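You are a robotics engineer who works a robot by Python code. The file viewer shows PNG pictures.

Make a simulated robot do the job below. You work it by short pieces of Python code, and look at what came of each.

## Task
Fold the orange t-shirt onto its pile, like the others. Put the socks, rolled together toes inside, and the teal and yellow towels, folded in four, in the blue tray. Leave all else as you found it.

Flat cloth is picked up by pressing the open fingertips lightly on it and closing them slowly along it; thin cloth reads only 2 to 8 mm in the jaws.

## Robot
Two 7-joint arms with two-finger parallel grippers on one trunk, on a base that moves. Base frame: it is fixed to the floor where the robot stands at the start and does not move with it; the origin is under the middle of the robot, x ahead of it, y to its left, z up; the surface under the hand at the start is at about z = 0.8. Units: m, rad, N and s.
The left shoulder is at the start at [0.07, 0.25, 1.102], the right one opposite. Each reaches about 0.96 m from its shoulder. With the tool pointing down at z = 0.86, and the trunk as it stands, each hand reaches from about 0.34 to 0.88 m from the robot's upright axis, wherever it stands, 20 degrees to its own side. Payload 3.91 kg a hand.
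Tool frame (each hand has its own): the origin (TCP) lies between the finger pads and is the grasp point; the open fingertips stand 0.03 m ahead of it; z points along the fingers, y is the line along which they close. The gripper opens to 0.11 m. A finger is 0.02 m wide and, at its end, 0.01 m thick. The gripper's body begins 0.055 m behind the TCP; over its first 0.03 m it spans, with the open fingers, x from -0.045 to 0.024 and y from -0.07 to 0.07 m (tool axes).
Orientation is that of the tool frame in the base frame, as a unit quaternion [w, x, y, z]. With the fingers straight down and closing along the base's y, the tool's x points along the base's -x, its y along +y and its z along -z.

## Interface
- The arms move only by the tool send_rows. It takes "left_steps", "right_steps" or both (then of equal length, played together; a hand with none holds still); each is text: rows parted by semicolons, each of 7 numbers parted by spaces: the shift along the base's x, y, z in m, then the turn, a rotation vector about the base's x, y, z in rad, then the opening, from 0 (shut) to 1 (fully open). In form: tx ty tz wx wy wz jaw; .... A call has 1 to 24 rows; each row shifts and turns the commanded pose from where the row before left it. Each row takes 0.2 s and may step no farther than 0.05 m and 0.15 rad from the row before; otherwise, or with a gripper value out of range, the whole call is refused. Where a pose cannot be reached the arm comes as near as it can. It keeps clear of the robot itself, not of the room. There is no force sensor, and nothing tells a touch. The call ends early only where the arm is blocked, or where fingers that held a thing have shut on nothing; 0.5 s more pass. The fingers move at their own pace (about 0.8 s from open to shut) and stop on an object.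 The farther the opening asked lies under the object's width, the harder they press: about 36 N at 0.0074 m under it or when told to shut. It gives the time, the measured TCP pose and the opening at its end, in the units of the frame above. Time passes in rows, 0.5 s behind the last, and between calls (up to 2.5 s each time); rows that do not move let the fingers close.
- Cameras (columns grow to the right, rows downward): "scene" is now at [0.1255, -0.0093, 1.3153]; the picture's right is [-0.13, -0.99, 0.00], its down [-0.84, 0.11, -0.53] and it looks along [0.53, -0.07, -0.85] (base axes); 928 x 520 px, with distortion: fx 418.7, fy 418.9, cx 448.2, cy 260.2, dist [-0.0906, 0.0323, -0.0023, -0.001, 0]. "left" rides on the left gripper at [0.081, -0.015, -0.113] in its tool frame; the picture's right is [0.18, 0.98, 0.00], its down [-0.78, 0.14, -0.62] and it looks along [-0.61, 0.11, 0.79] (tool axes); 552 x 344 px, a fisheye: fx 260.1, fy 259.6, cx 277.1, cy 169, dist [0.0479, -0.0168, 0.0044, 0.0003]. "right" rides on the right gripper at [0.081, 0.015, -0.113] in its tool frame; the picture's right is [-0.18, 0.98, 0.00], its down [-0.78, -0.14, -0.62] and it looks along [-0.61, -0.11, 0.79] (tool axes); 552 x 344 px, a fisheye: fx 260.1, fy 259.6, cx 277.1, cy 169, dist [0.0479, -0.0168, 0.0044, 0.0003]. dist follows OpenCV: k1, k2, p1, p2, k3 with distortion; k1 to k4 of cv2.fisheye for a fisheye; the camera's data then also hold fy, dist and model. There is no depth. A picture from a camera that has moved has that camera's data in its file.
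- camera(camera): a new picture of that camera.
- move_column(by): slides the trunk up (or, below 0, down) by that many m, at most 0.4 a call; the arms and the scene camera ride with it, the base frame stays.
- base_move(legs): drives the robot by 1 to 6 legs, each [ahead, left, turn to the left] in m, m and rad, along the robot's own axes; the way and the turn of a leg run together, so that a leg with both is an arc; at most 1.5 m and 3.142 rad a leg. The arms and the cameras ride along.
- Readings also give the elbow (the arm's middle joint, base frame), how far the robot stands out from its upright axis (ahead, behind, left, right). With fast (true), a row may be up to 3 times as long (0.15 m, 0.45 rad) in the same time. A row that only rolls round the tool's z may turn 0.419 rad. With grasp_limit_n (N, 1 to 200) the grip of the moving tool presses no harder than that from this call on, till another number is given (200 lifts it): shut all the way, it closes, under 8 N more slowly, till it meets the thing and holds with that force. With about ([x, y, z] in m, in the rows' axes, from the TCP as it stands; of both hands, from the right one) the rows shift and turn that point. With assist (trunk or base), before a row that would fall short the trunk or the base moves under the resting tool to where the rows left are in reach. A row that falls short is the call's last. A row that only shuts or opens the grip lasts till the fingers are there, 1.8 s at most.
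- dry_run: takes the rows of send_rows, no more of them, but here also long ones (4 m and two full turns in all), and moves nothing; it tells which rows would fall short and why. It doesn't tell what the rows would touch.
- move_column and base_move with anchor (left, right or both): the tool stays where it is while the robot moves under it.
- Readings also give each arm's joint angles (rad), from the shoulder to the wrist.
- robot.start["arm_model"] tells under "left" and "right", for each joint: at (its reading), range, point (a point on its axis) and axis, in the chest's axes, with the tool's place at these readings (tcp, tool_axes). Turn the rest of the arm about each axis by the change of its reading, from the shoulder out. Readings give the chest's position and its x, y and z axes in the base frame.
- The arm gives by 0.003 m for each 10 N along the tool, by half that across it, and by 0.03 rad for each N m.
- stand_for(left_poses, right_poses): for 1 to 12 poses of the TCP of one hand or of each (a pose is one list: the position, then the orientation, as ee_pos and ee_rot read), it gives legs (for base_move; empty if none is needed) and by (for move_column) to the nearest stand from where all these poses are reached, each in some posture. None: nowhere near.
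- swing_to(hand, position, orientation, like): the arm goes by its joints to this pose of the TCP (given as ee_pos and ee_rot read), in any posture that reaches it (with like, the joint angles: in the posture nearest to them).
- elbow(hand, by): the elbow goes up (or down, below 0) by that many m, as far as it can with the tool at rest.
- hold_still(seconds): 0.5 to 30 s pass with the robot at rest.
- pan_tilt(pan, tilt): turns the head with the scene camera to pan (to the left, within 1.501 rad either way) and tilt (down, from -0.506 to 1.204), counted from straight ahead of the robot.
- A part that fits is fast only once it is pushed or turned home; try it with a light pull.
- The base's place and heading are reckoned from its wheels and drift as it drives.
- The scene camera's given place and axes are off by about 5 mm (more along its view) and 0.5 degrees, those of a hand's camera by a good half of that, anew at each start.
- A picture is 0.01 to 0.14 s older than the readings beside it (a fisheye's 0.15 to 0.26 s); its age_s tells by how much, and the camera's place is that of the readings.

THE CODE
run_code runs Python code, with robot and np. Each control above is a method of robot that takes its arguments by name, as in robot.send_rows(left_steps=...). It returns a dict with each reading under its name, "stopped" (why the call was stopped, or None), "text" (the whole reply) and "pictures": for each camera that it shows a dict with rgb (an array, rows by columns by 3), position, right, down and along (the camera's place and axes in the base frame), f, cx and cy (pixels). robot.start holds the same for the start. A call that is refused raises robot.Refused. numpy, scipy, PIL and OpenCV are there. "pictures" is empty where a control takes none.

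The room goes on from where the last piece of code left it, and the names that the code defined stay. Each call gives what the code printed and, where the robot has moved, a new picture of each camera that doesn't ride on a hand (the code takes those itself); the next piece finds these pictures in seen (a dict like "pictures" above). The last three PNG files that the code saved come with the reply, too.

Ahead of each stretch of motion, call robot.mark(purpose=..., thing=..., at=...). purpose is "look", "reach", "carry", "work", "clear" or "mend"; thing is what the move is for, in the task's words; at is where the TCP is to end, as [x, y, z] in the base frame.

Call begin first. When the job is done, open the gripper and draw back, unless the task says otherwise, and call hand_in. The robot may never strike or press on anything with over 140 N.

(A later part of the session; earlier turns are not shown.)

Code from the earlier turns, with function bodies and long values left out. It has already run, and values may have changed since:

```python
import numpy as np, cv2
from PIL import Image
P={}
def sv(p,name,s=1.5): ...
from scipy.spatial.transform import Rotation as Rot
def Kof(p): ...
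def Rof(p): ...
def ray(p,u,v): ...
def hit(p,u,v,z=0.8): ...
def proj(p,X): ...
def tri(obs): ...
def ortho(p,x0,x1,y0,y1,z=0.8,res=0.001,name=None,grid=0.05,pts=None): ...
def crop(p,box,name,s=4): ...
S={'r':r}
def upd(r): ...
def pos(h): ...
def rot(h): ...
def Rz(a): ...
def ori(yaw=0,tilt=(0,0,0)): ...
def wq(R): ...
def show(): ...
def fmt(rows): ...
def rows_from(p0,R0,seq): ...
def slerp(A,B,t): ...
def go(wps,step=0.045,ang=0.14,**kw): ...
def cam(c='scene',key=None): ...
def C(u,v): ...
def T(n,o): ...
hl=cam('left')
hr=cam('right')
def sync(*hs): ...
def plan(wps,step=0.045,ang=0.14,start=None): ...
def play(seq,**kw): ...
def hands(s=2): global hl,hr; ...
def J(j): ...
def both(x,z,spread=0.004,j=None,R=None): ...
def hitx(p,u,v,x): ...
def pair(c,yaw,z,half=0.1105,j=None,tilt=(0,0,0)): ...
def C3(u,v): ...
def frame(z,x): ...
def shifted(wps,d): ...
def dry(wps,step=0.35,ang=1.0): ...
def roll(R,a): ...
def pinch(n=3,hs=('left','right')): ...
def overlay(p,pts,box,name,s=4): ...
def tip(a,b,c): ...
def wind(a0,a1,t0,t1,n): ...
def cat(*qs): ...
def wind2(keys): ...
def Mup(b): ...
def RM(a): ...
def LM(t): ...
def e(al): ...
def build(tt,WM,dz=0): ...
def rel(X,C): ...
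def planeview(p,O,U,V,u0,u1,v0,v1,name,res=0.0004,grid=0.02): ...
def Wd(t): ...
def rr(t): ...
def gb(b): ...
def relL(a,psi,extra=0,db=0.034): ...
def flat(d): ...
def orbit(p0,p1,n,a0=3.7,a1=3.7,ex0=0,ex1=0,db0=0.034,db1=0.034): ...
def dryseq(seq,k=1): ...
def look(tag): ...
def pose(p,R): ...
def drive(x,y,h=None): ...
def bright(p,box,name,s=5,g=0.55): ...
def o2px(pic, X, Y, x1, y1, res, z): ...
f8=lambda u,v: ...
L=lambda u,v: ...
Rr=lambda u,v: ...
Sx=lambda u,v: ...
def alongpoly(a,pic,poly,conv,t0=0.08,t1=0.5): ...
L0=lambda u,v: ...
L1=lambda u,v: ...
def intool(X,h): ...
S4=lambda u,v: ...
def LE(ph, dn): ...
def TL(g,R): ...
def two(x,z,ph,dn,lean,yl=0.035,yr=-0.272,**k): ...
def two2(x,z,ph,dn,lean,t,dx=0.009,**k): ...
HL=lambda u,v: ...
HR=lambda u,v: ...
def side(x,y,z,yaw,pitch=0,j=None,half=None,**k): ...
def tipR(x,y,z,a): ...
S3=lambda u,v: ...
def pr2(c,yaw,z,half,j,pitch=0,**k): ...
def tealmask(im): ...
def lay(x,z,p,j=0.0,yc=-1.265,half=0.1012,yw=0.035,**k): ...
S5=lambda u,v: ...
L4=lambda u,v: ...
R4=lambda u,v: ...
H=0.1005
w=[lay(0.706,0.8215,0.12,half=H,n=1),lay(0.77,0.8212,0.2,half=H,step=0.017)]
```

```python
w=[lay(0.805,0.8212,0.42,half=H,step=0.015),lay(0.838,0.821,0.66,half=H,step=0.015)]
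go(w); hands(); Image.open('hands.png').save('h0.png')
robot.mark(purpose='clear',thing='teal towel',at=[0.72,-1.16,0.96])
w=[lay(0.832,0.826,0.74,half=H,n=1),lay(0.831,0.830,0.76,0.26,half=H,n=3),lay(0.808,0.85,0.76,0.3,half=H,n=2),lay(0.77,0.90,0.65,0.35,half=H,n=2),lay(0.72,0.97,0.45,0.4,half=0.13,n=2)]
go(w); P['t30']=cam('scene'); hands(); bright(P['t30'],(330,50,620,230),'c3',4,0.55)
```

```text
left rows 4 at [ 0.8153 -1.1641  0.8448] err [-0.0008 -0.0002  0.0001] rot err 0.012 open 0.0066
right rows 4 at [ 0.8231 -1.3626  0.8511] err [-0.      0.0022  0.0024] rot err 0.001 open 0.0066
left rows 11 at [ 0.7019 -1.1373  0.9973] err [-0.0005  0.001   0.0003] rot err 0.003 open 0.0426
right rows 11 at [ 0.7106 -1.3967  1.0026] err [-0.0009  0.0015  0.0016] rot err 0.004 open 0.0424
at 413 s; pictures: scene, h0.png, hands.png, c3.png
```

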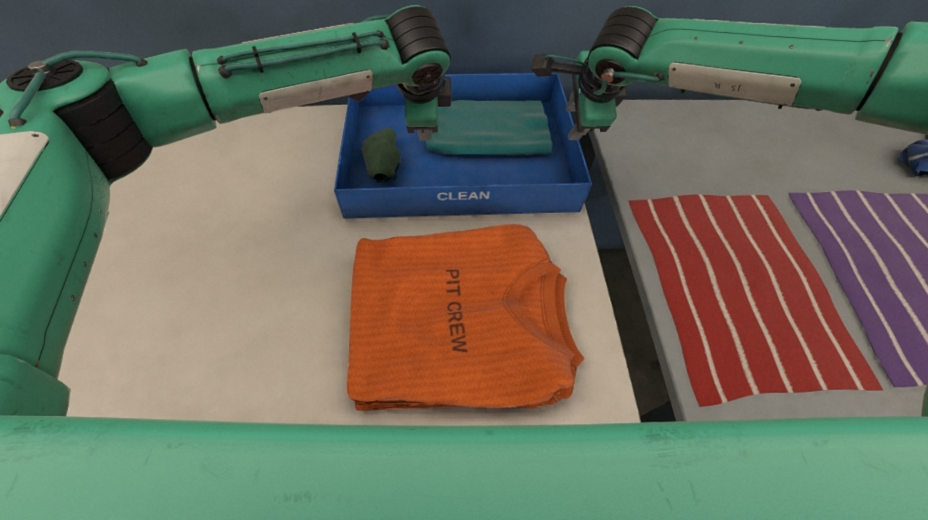

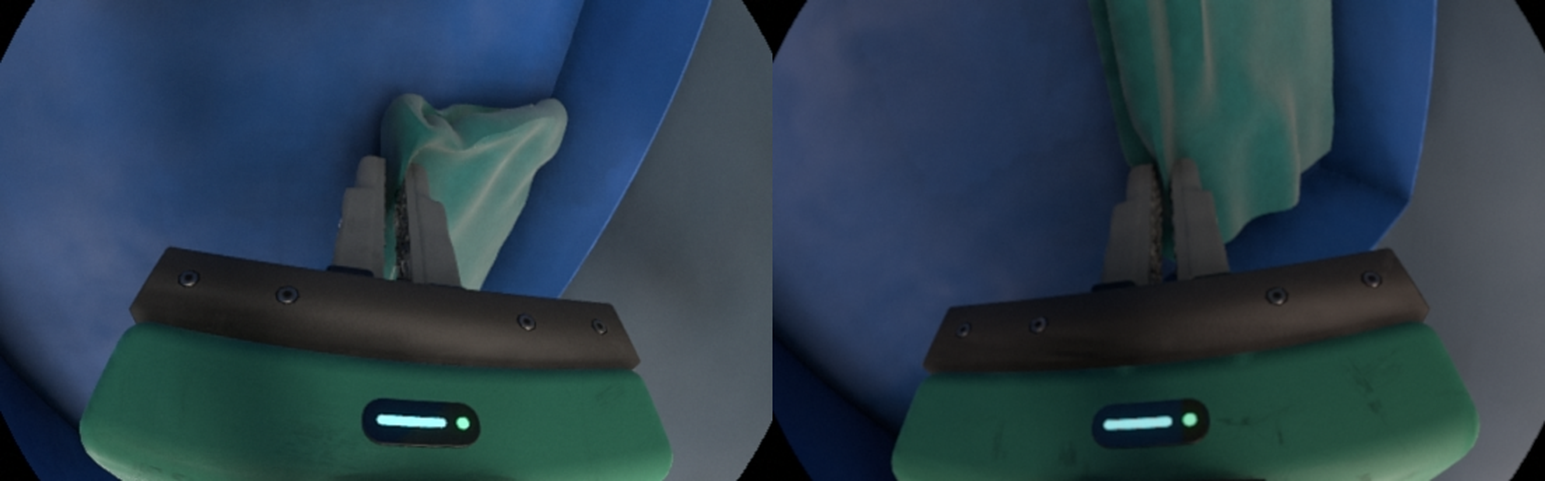

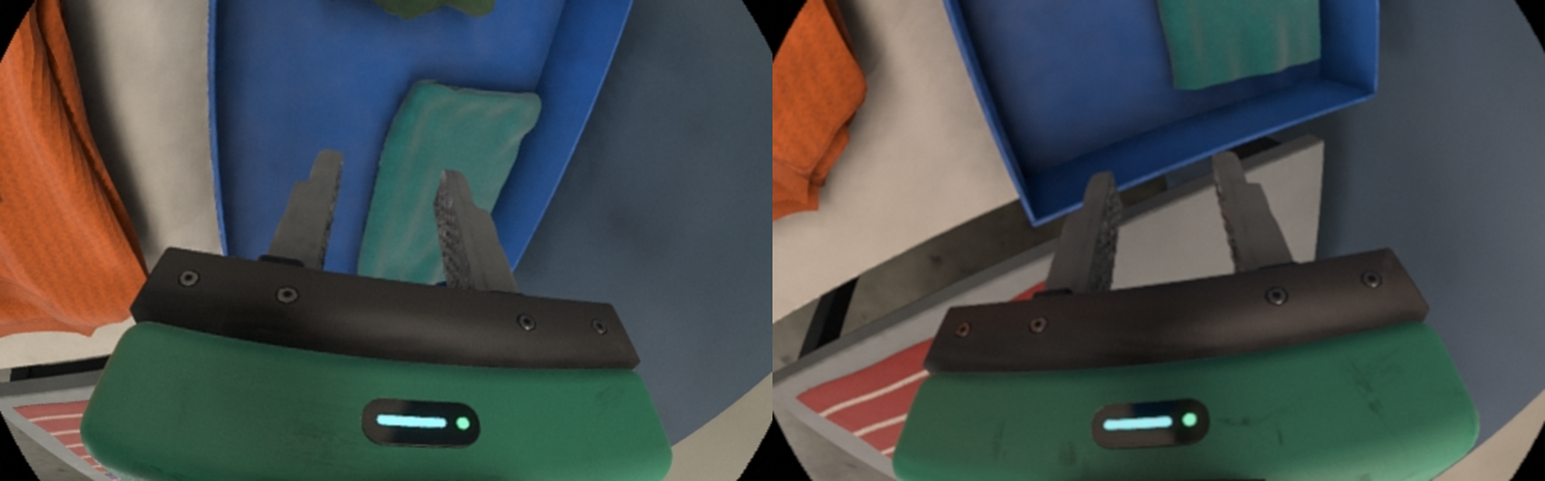

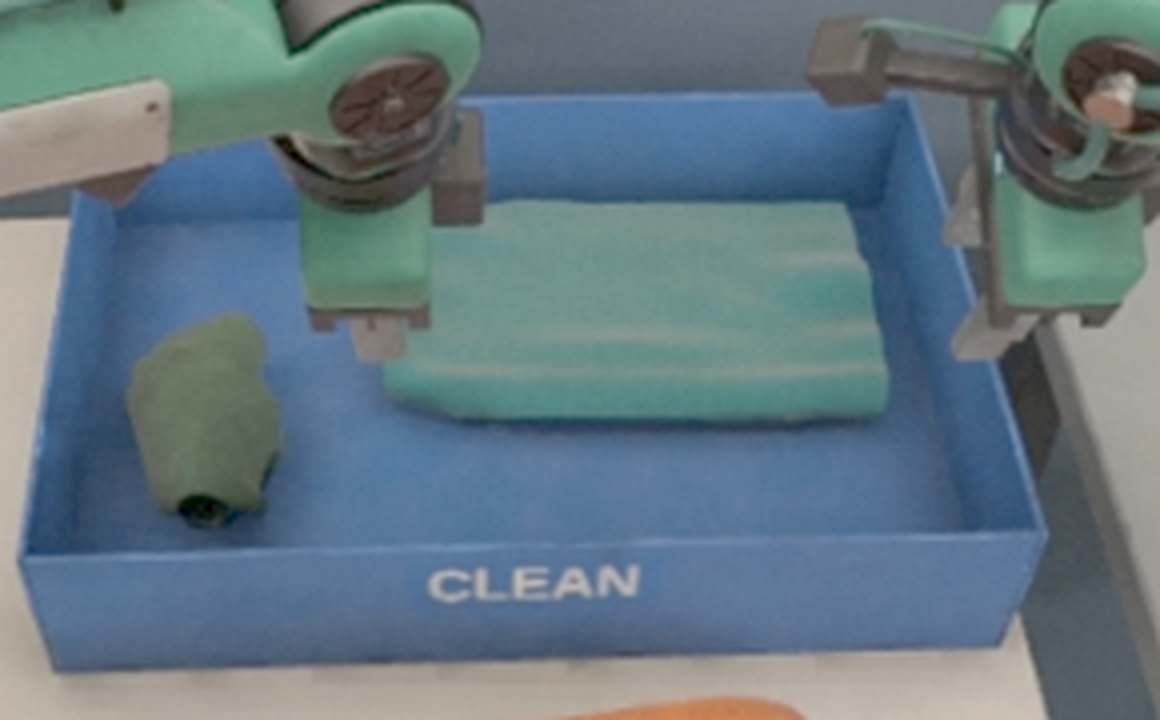

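```python
P['t30l']=hl;P['t30r']=hr
ortho(P['t30'],0.62,1.05,-1.47,-0.94,0.828,0.0006,'o1',0.05)
bright(hl,(240,35,410,200),'c1',6,0.45); bright(hr,(250,0,450,110),'c2',6,0.45)
```

```text
at 413 s; pictures: o1.png, c1.png, c2.png
```

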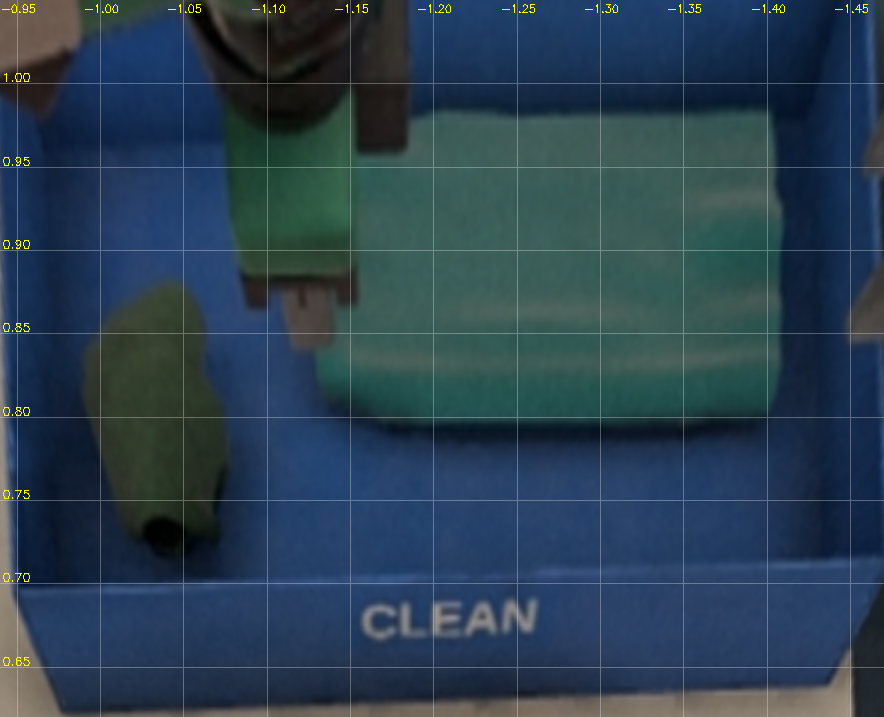

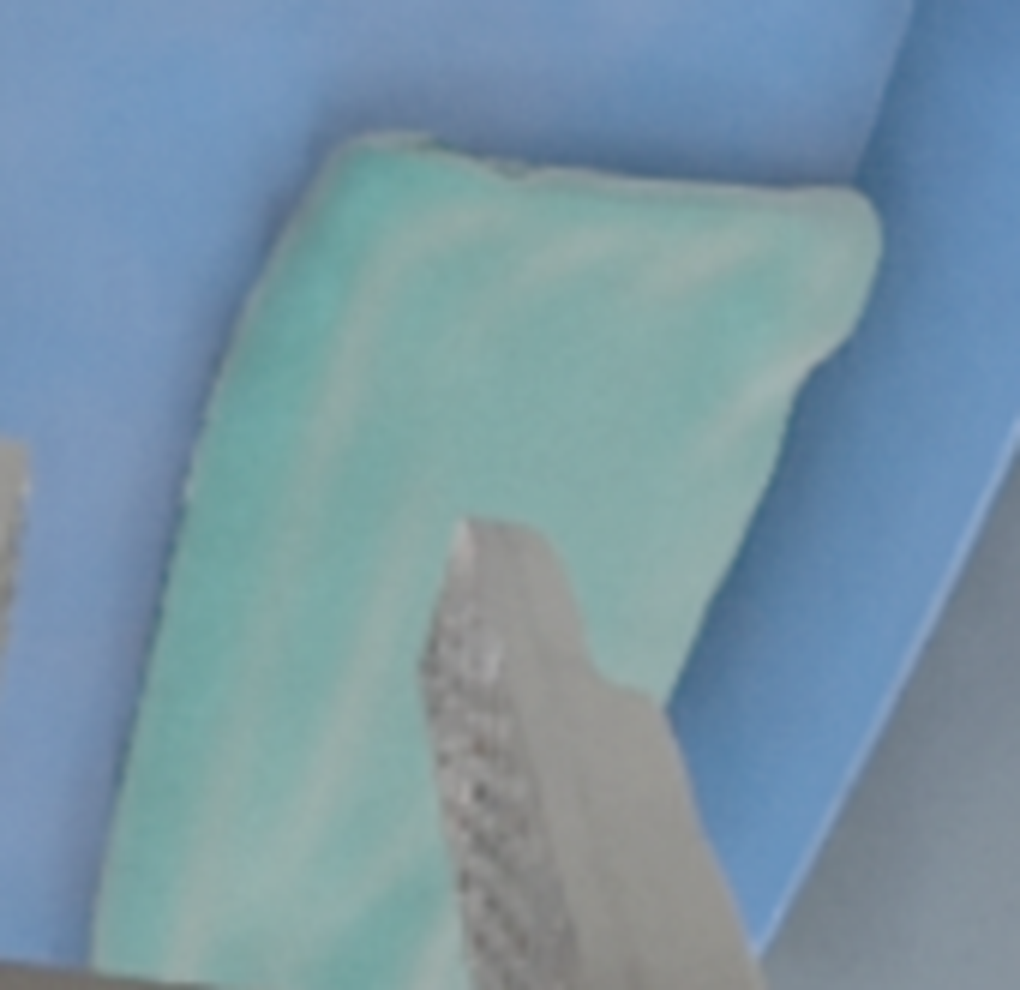

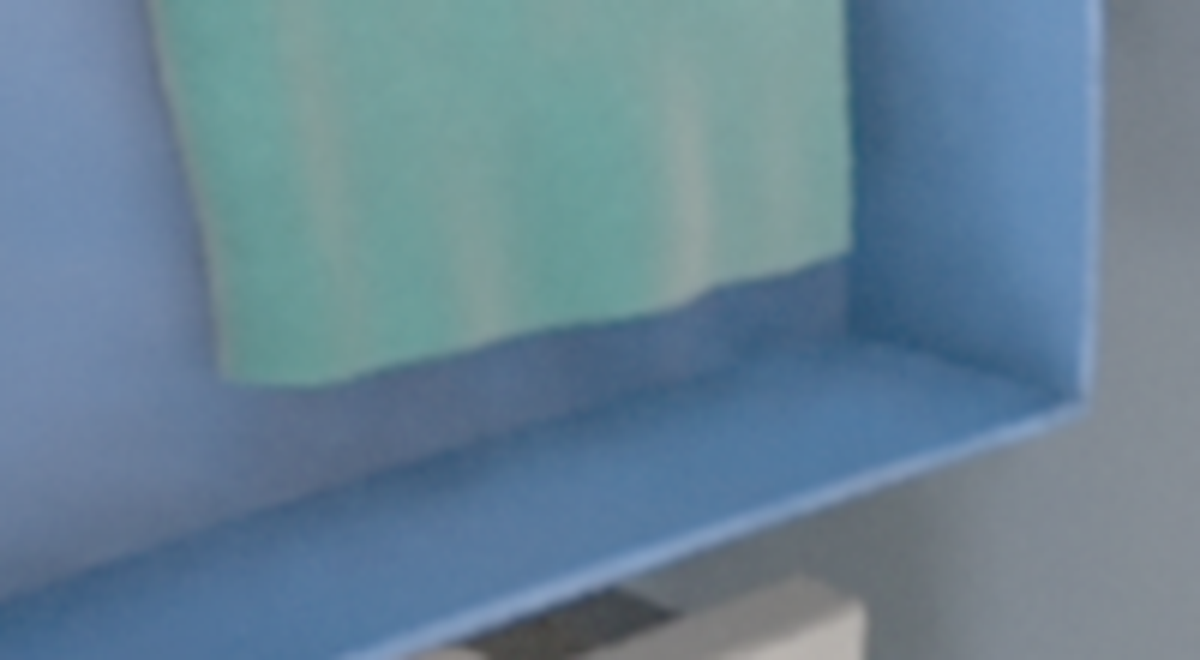

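```python
s=P['t30']; S3=lambda u,v:(s,330+u/4,50+v/4); R6=lambda u,v:(hr,250+u/6,v/6); L6=lambda u,v:(hl,240+u/6,35+v/6)
T('far right',[S3(845,203),R6(850,250)])
T('near right',[S3(884,405),R6(222,378)])
T('near left',[S3(386,385),L6(350,140)])
for z in (0.815,0.825): print(z,'R apex',hit(*R6(160,40),z),'R far',hit(*R6(848,20),z),'L apex',hit(*L6(160,600),z),'L far',hit(*L6(710,600),z),'S apex',hit(*S3(650,418),z),'S far',hit(*S3(650,201),z))
```

```text
far right [ 1.0128 -1.4068  0.8065] [0.0051 0.0051]
near right [ 0.8086 -1.4004  0.8257] [0.0035 0.0035]
near left [ 0.8133 -1.1286  0.829 ] [0.0054 0.0054]
0.815 R apex [ 0.81098608 -1.32804597  0.815     ] R far [ 1.00519904 -1.33742071  0.815     ] L apex [ 0.79778165 -1.24081609  0.815     ] L far [ 0.98402509 -1.25068558  0.815     ] S apex [ 0.80878221 -1.27675979  0.815     ] S far [ 0.99904704 -1.2880002   0.815     ]
0.825 R apex [ 0.80625202 -1.32766903  0.825     ] R far [ 0.99389708 -1.33672674  0.825     ] L apex [ 0.79201391 -1.23423903  0.825     ] L far [ 0.97153862 -1.24375248  0.825     ] S apex [ 0.79818481 -1.27528551  0.825     ] S far [ 0.98551118 -1.28635232  0.825     ]
at 413 s; pictures: none, as the robot has not moved
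```

```python
Rv=Rz(0.035)*ori(-np.pi/2,(0.0,-0.5,0)); Rv=Rot.from_rotvec([-0.25,0,0])*Rv
w=[{'left':([0.86,-1.0,0.955],Rv,0.8)}]
dry(w)
robot.mark(purpose='look',thing='teal towel',at=[0.86,-1.0,0.955])
print(np.round(Rv.as_matrix(),2))
```

```text
1 rows: every row is in reach
[[-0.03  0.88  0.48]
 [ 0.97  0.15 -0.2 ]
 [-0.25  0.46 -0.85]]
at 413 s; pictures: scene
```

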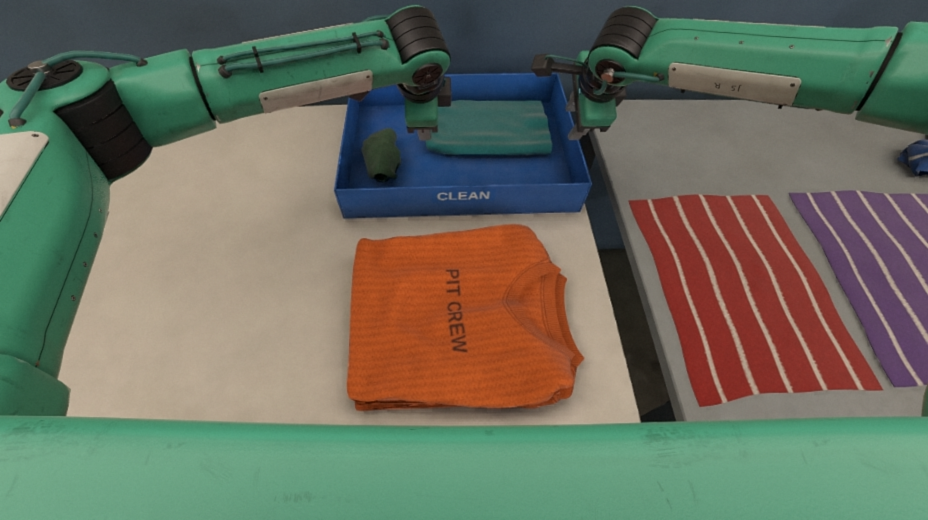

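```python
go(w); hands(); P['t31l']=hl; P['t31']=cam('scene'); bright(hl,(150,60,400,220),'c1',6,0.45); bright(P['t31'],(400,70,580,180),'c3',7,0.55)
```

```text
left rows 5 at [ 0.8598 -0.9983  0.955 ] err [-0.0002  0.0017  0.    ] rot err 0.004 open 0.0877
at 414 s; pictures: scene, hands.png, c1.png, c3.png
```

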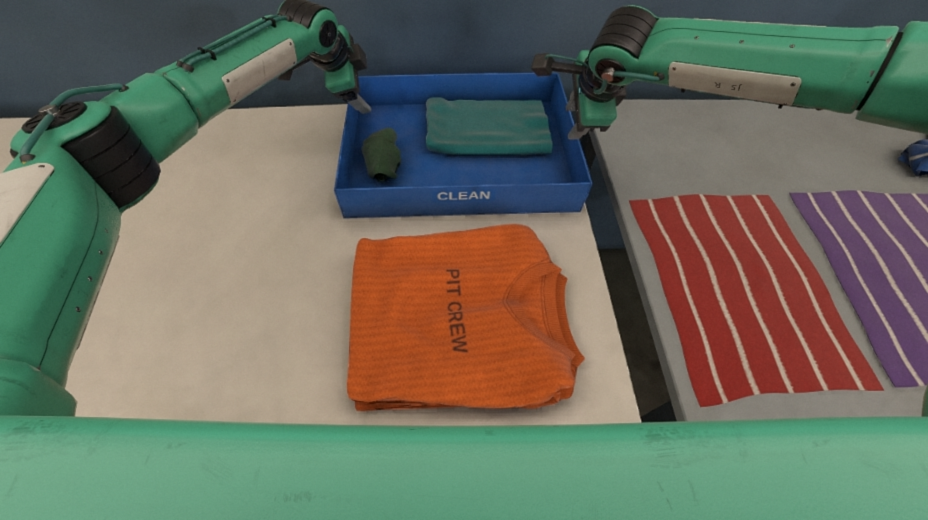

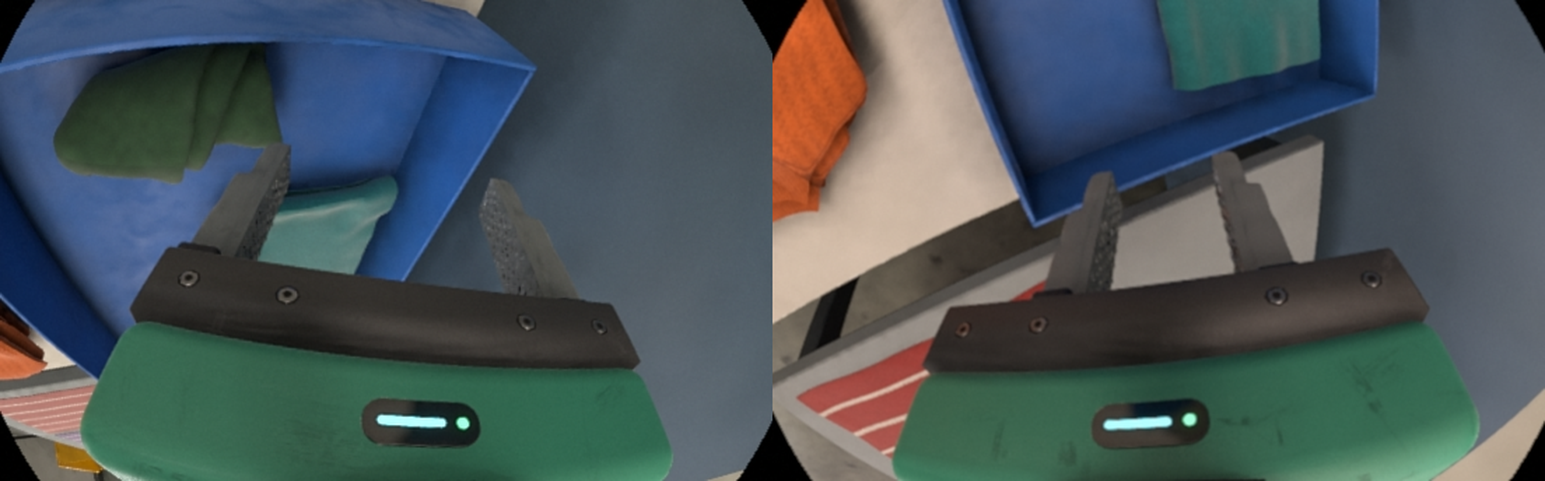

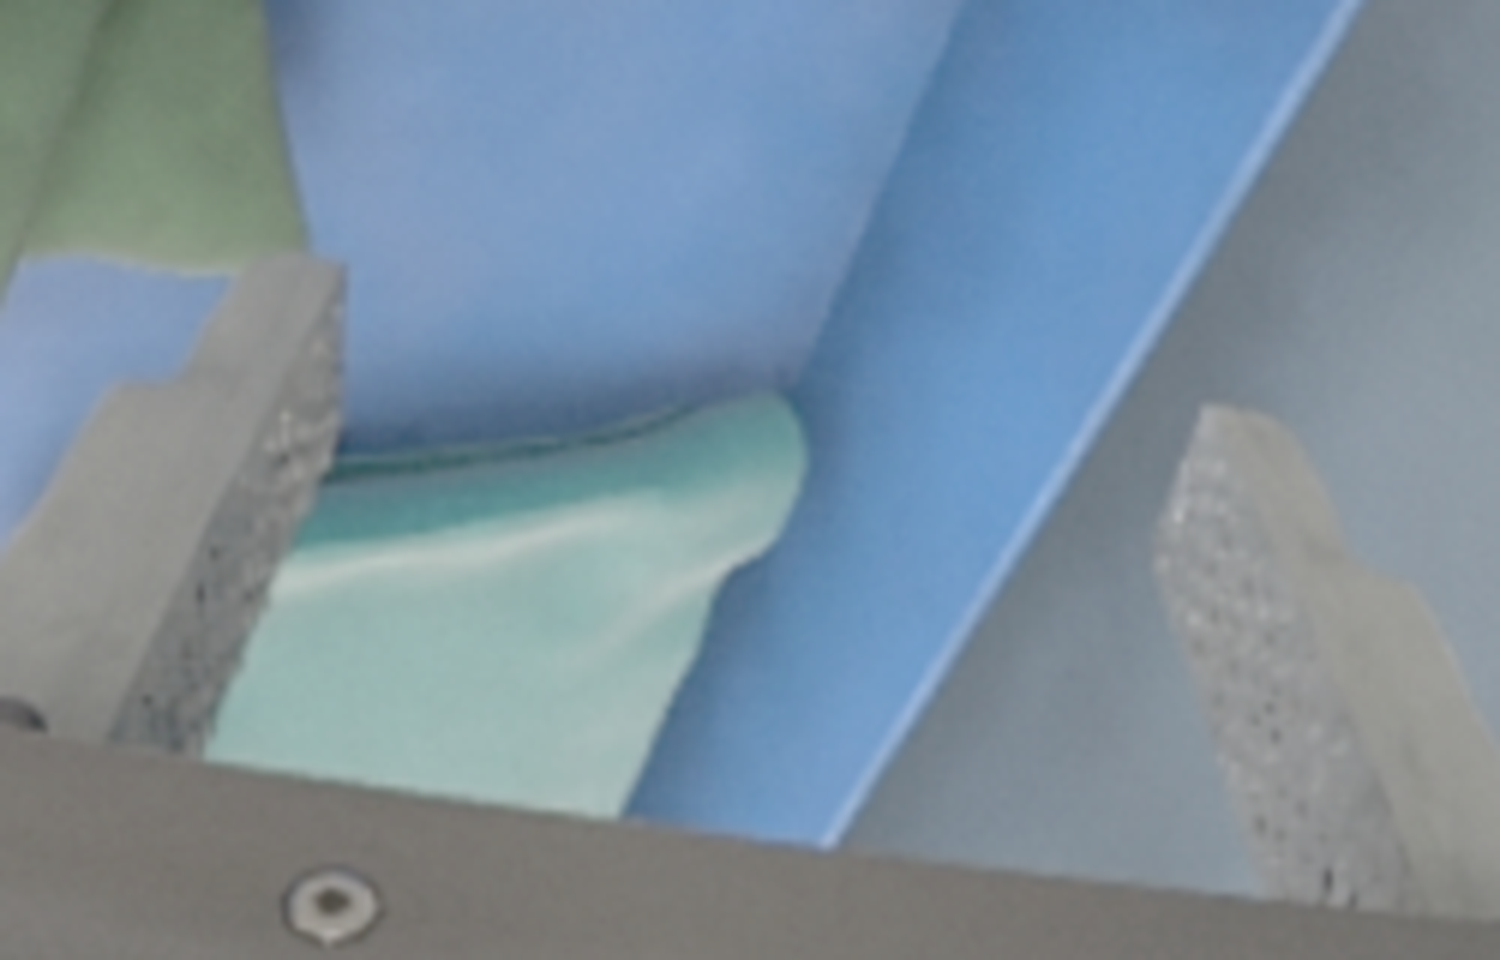

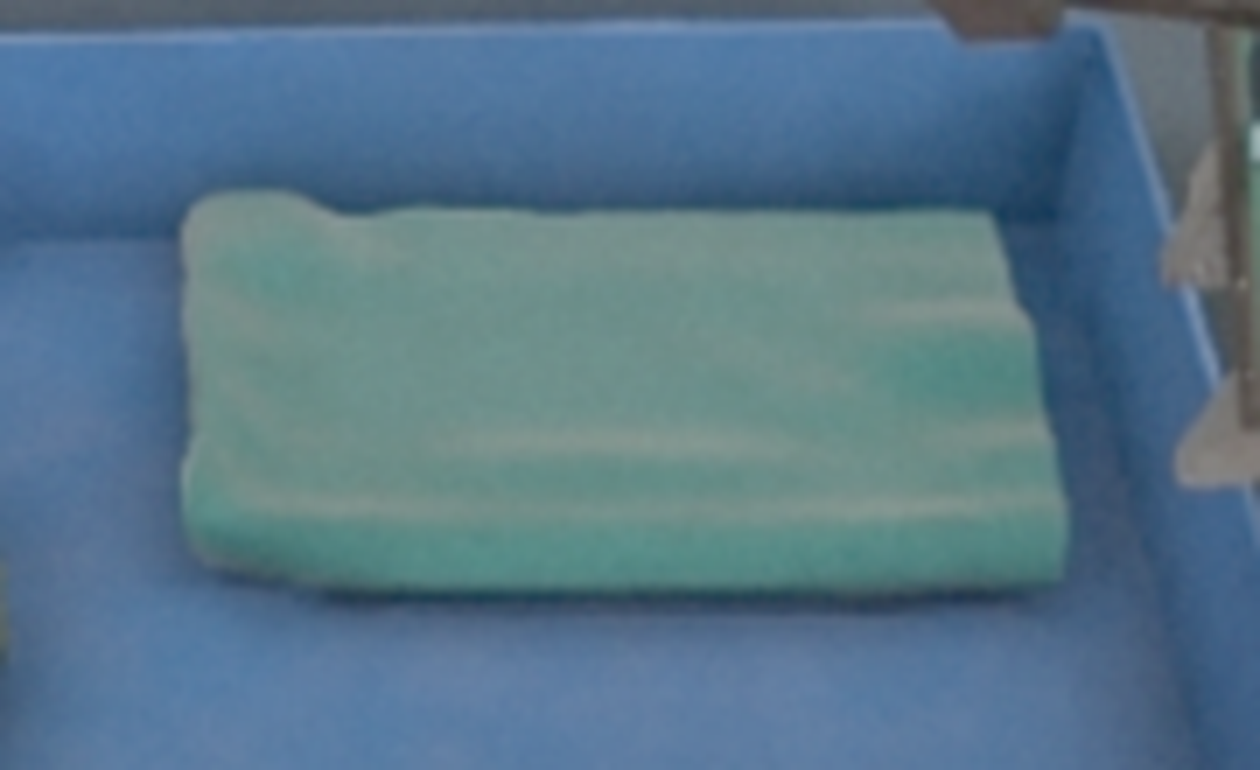

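```python
s=P['t31']; L6=lambda u,v:(hl,150+u/6,60+v/6); S7=lambda u,v:(s,400+u/7,70+v/7)
for q in [(340,455),(500,445),(600,432),(700,402),(780,392)]: print(q,np.round(hit(*L6(*q),0.81),3),np.round(hit(*L6(*q),0.82),3))
print('wall foot',np.round(hit(*L6(805,365),0.804),3))
T('tube end notch',[L6(725,570),S7(345,215)]); T('tube end top',[L6(805,470),S7(230,192)])
l0=P['t30l']; T('notch LL',[L6(725,570),(l0,240+805/6,35+380/6)]); T('tip LL',[L6(785,395),(l0,240+858/6,35+190/6)])
im=np.clip((hl['rgb'].astype(float)/255)**0.4*255,0,255); im=np.clip((im-90)*2.2,0,255).astype(np.uint8)
Image.fromarray(im).crop((200,110,300,165)).resize((1400,770),Image.BICUBIC).save('c1.png')
```

```text
(340, 455) [ 0.875 -1.13   0.81 ] [ 0.872 -1.12   0.82 ]
(500, 445) [ 0.911 -1.132  0.81 ] [ 0.906 -1.121  0.82 ]
(600, 432) [ 0.935 -1.131  0.81 ] [ 0.928 -1.12   0.82 ]
(700, 402) [ 0.958 -1.124  0.81 ] [ 0.95  -1.113  0.82 ]
(780, 392) [ 0.978 -1.122  0.81 ] [ 0.969 -1.112  0.82 ]
wall foot [ 0.987 -1.12   0.804]
tube end notch [ 0.9829 -1.1805  0.8192] [0.0039 0.0039]
tube end top [ 0.9897 -1.1407  0.823 ] [0.0044 0.0044]
notch LL [ 0.9764 -1.1731  0.8216] [0.0006 0.0006]
tip LL [ 0.9763 -1.119   0.815 ] [0.0006 0.0006]
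at 414 s; pictures: c1.png
```

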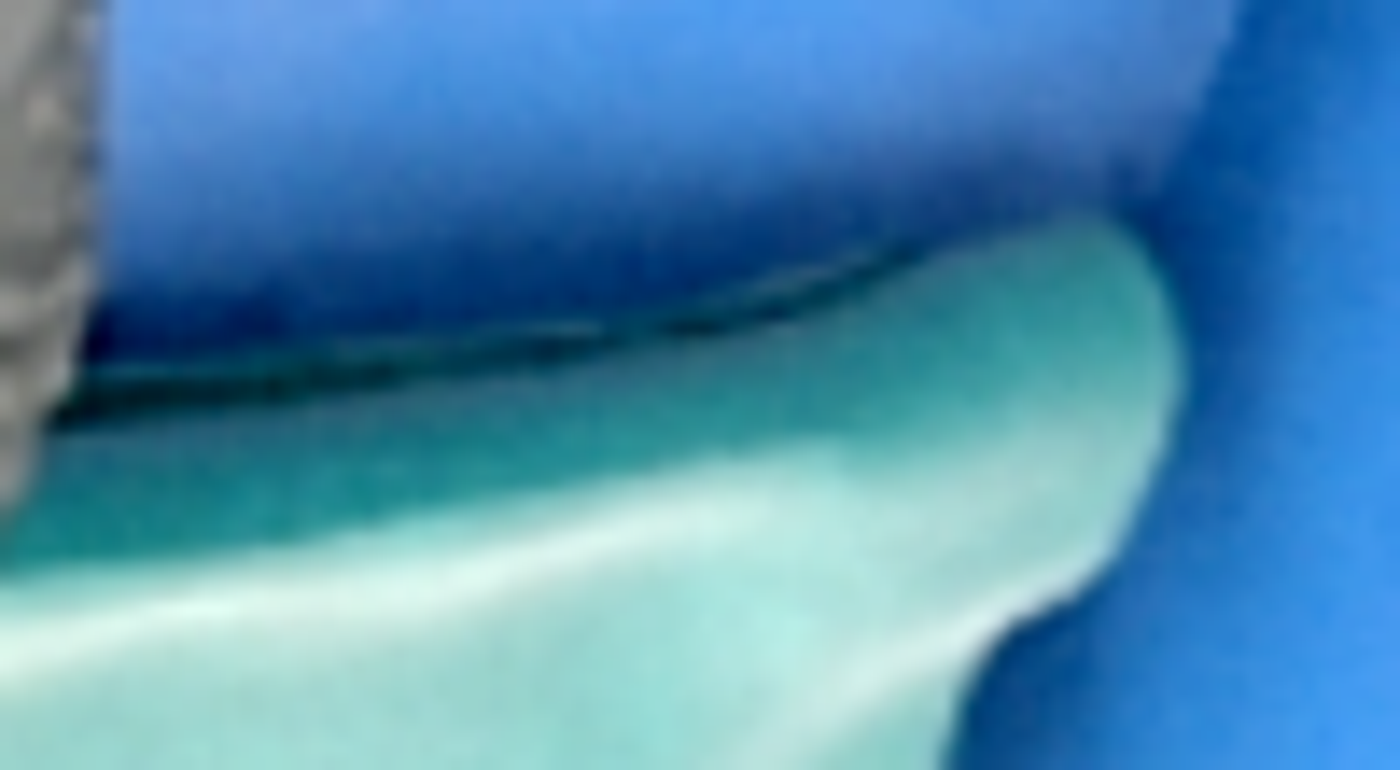

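```python
bright(P['tw0l'],(385,0,545,140),'c1',7,0.8); bright(P['t22'],(205,120,345,255),'c2',8,0.8); bright(P['tw0'],(320,80,440,195),'c3',9,0.8)
```

```text
at 414 s; pictures: c1.png, c2.png, c3.png
```

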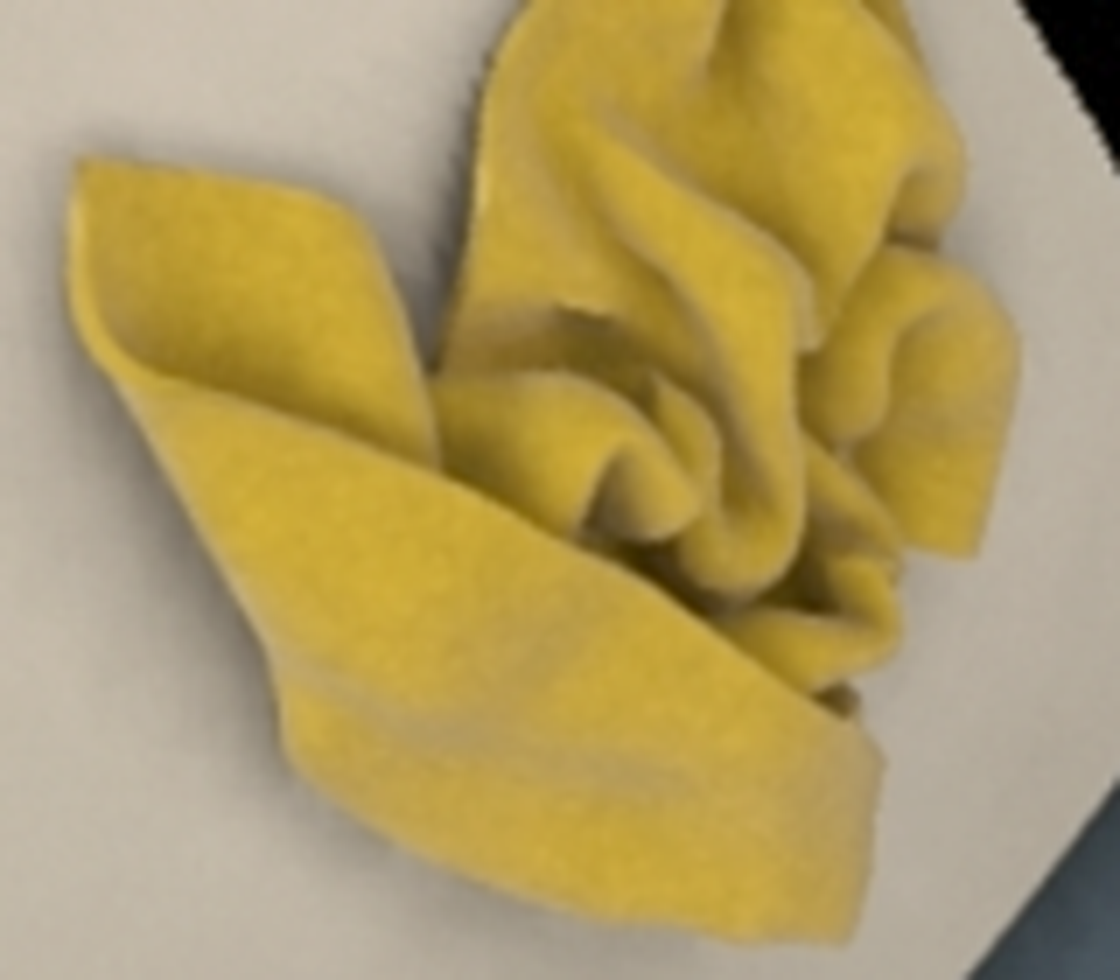

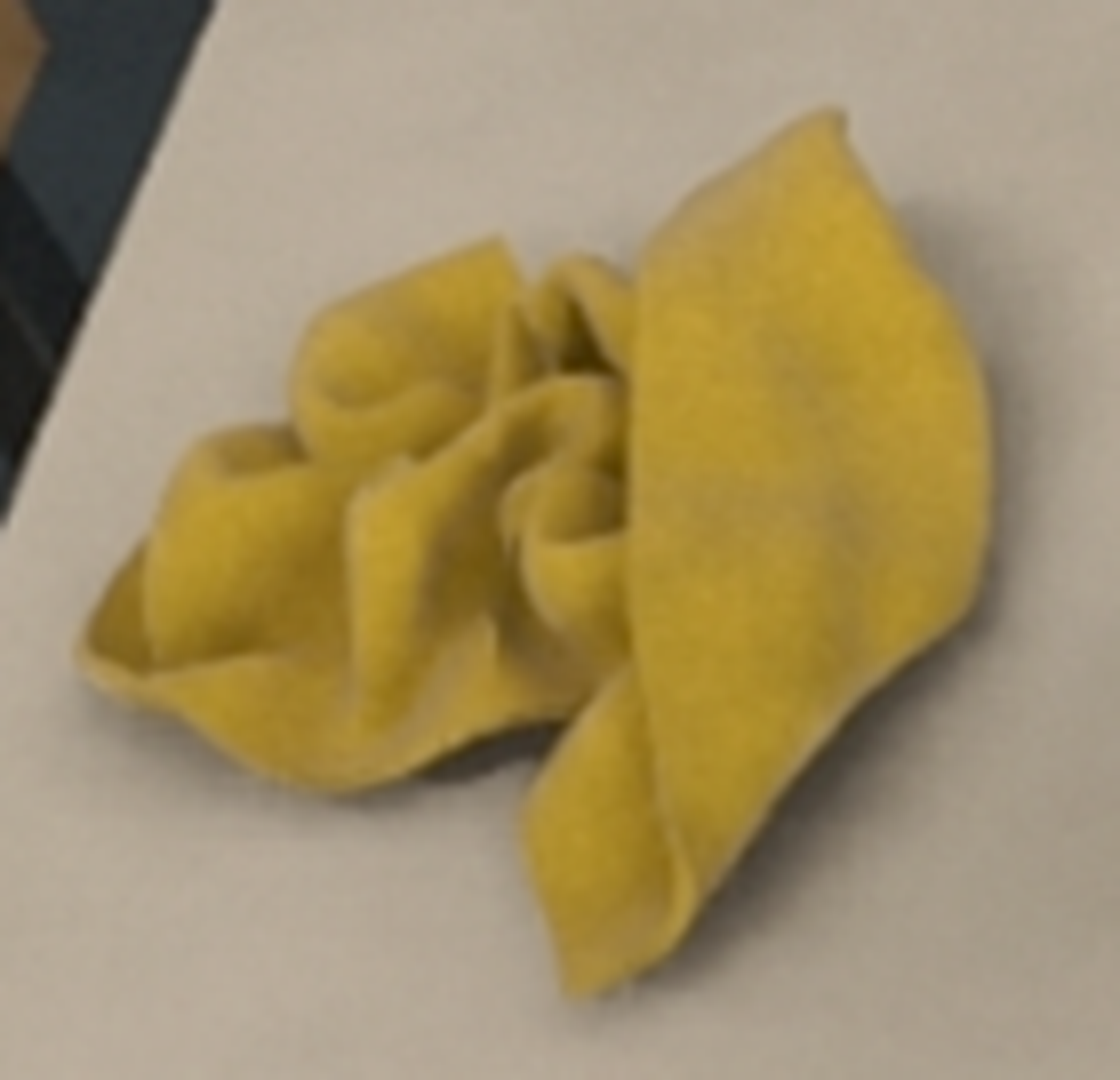

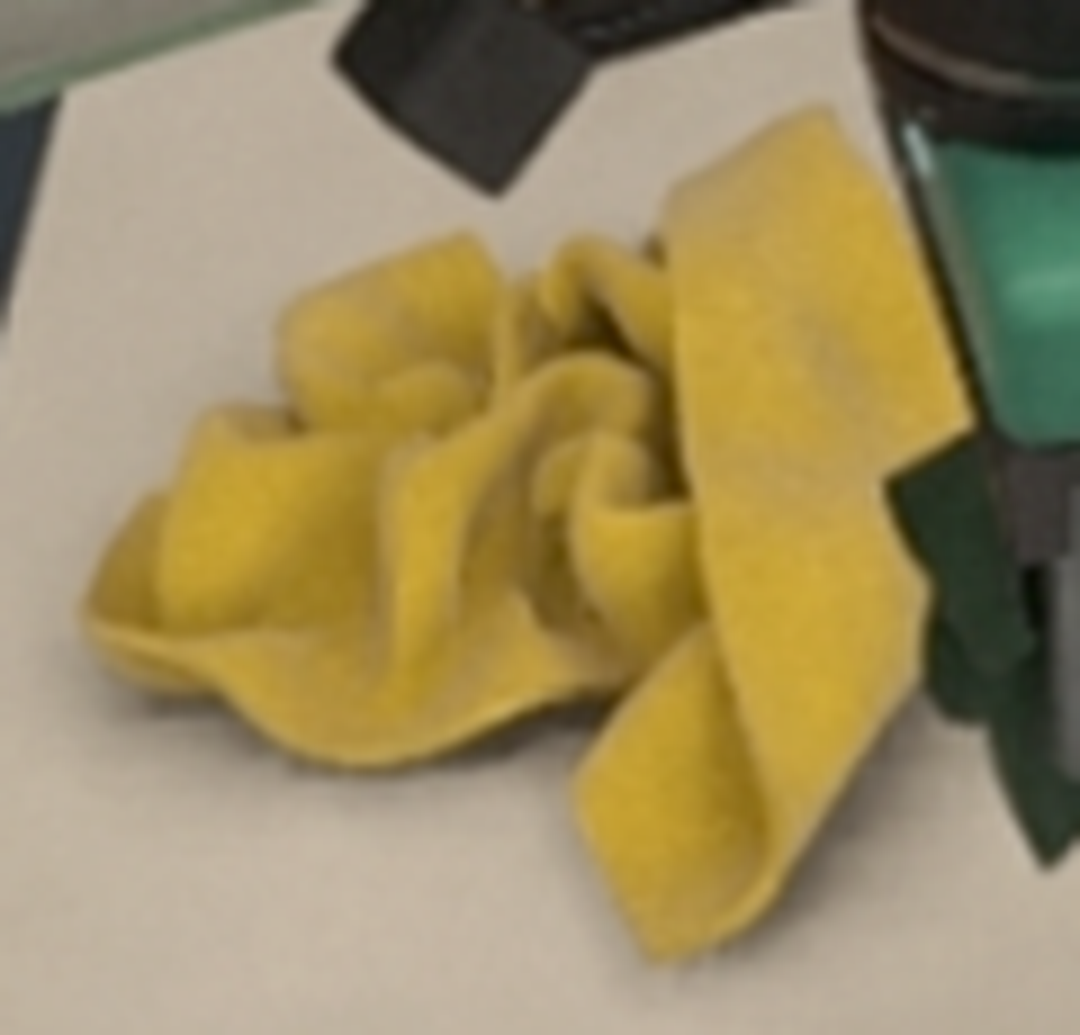

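```python
bx,by,_=S['r']['robot x, y, heading']
w=[{'left':([0.78,-0.98,1.02],ori(-1.1,(-0.1,-0.3,0)),0.6),'right':([0.66,-1.38,1.03],ori(-1.1,(0,-0.3,0)),0.4)},
   {'left':([bx+0.62,by+0.21,1.06],ori(0),0.6),'right':([bx+0.56,by-0.14,1.06],ori(0,(0.35,0,0)),0.4)}]
dry(w)
robot.mark(purpose='reach',thing='yellow towel',at=[0.62,0.31,1.06])
go(w); drive(0.012,0.10)
P['y1']=cam('scene'); hands(); P['y1l']=hl; P['y1r']=hr
```

```text
3 rows: every row is in reach
left rows 13 at [ 0.6136 -0.9677  1.0599] err [-0.0004  0.0014 -0.0001] rot err 0.006 open 0.0659
right rows 13 at [ 0.5531 -1.3179  1.0601] err [-0.0009  0.0012  0.0001] rot err 0.003 open 0.0424
left [0.6524 0.2795 1.0598] z [ 0.004 -0.    -1.   ] y [0.014 1.    0.   ] open 0.0659 q [1.447, 0.714, -1.384, 1.676, 1.48, -1.679, 0.939] elb [0.4169, 0.5672, 1.2131]
right [ 0.5886 -0.0698  1.0609] z [ 0.004  0.345 -0.939] y [0.011 0.939 0.345] open 0.0424 q [1.7, 0.791, -1.754, 1.887, -1.34, 1.145, -2.1] elb [0.391, -0.451, 1.2828]
base [0.0307, 0.0707, -0.006] chest [0.0363, 0.073, 1.2479] t 424.0 stopped None
at 424 s; pictures: scene, hands.png
```

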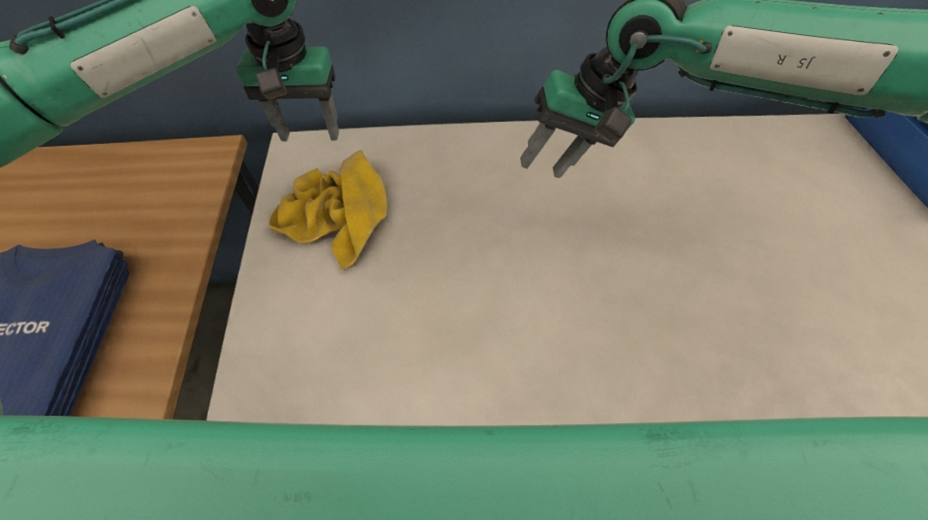

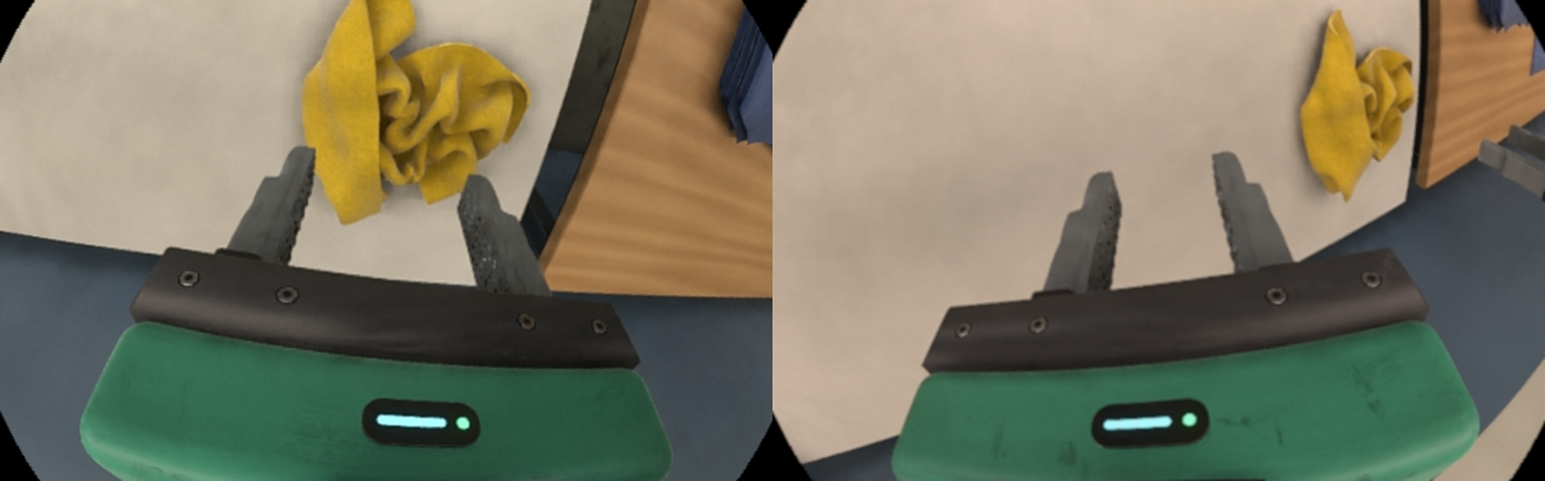

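```python
s=P['y1']
print([np.round(hit(s,u,v,0.8),3) for u,v in [(272,131),(560,121),(845,114),(208,420)]])
print(S['r']['text'][-700:])
bright(s,(255,135,405,280),'c1',7,0.8); bright(hl,(205,0,390,170),'c2',6,0.8); bright(hr,(365,0,475,150),'c3',7,0.8)
```

```text
[array([0.949, 0.487, 0.8  ]), array([ 0.977, -0.206,  0.8  ]), array([ 1.022, -0.975,  0.8  ]), array([0.287, 0.444, 0.8  ])]
424.0
left_ee_pos: [0.6524, 0.2795, 1.0598]
left_ee_rot: [0.002, 0.007, 1.0, 0.0]
left_opening: 0.0659
left_joint angles: [1.447, 0.714, -1.384, 1.676, 1.48, -1.679, 0.939]
left_elbow: [0.4169, 0.5672, 1.2131]
right_ee_pos: [0.5886, -0.0698, 1.0609]
right_ee_rot: [0.001, 0.006, 0.984, 0.175]
right_opening: 0.0424
right_joint angles: [1.7, 0.791, -1.754, 1.887, -1.34, 1.145, -2.1]
right_elbow: [0.391, -0.451, 1.2828]
trunk travel left (down, up): [-0.683, 0.257]
robot x, y, heading: [0.0307, 0.0707, -0.006]
stands out: [0.68, 0.29, 0.58, 0.6]
chest position: [0.0363, 0.073, 1.2479]
chest axes: [[1.0, -0.0063, -0.0039], [0.0063, 1.0, -0.001], [0.0039, 0.001, 1.0]]
head pan, tilt: [-0.002, 1.0]
at 424 s; pictures: c1.png, c2.png, c3.png
```

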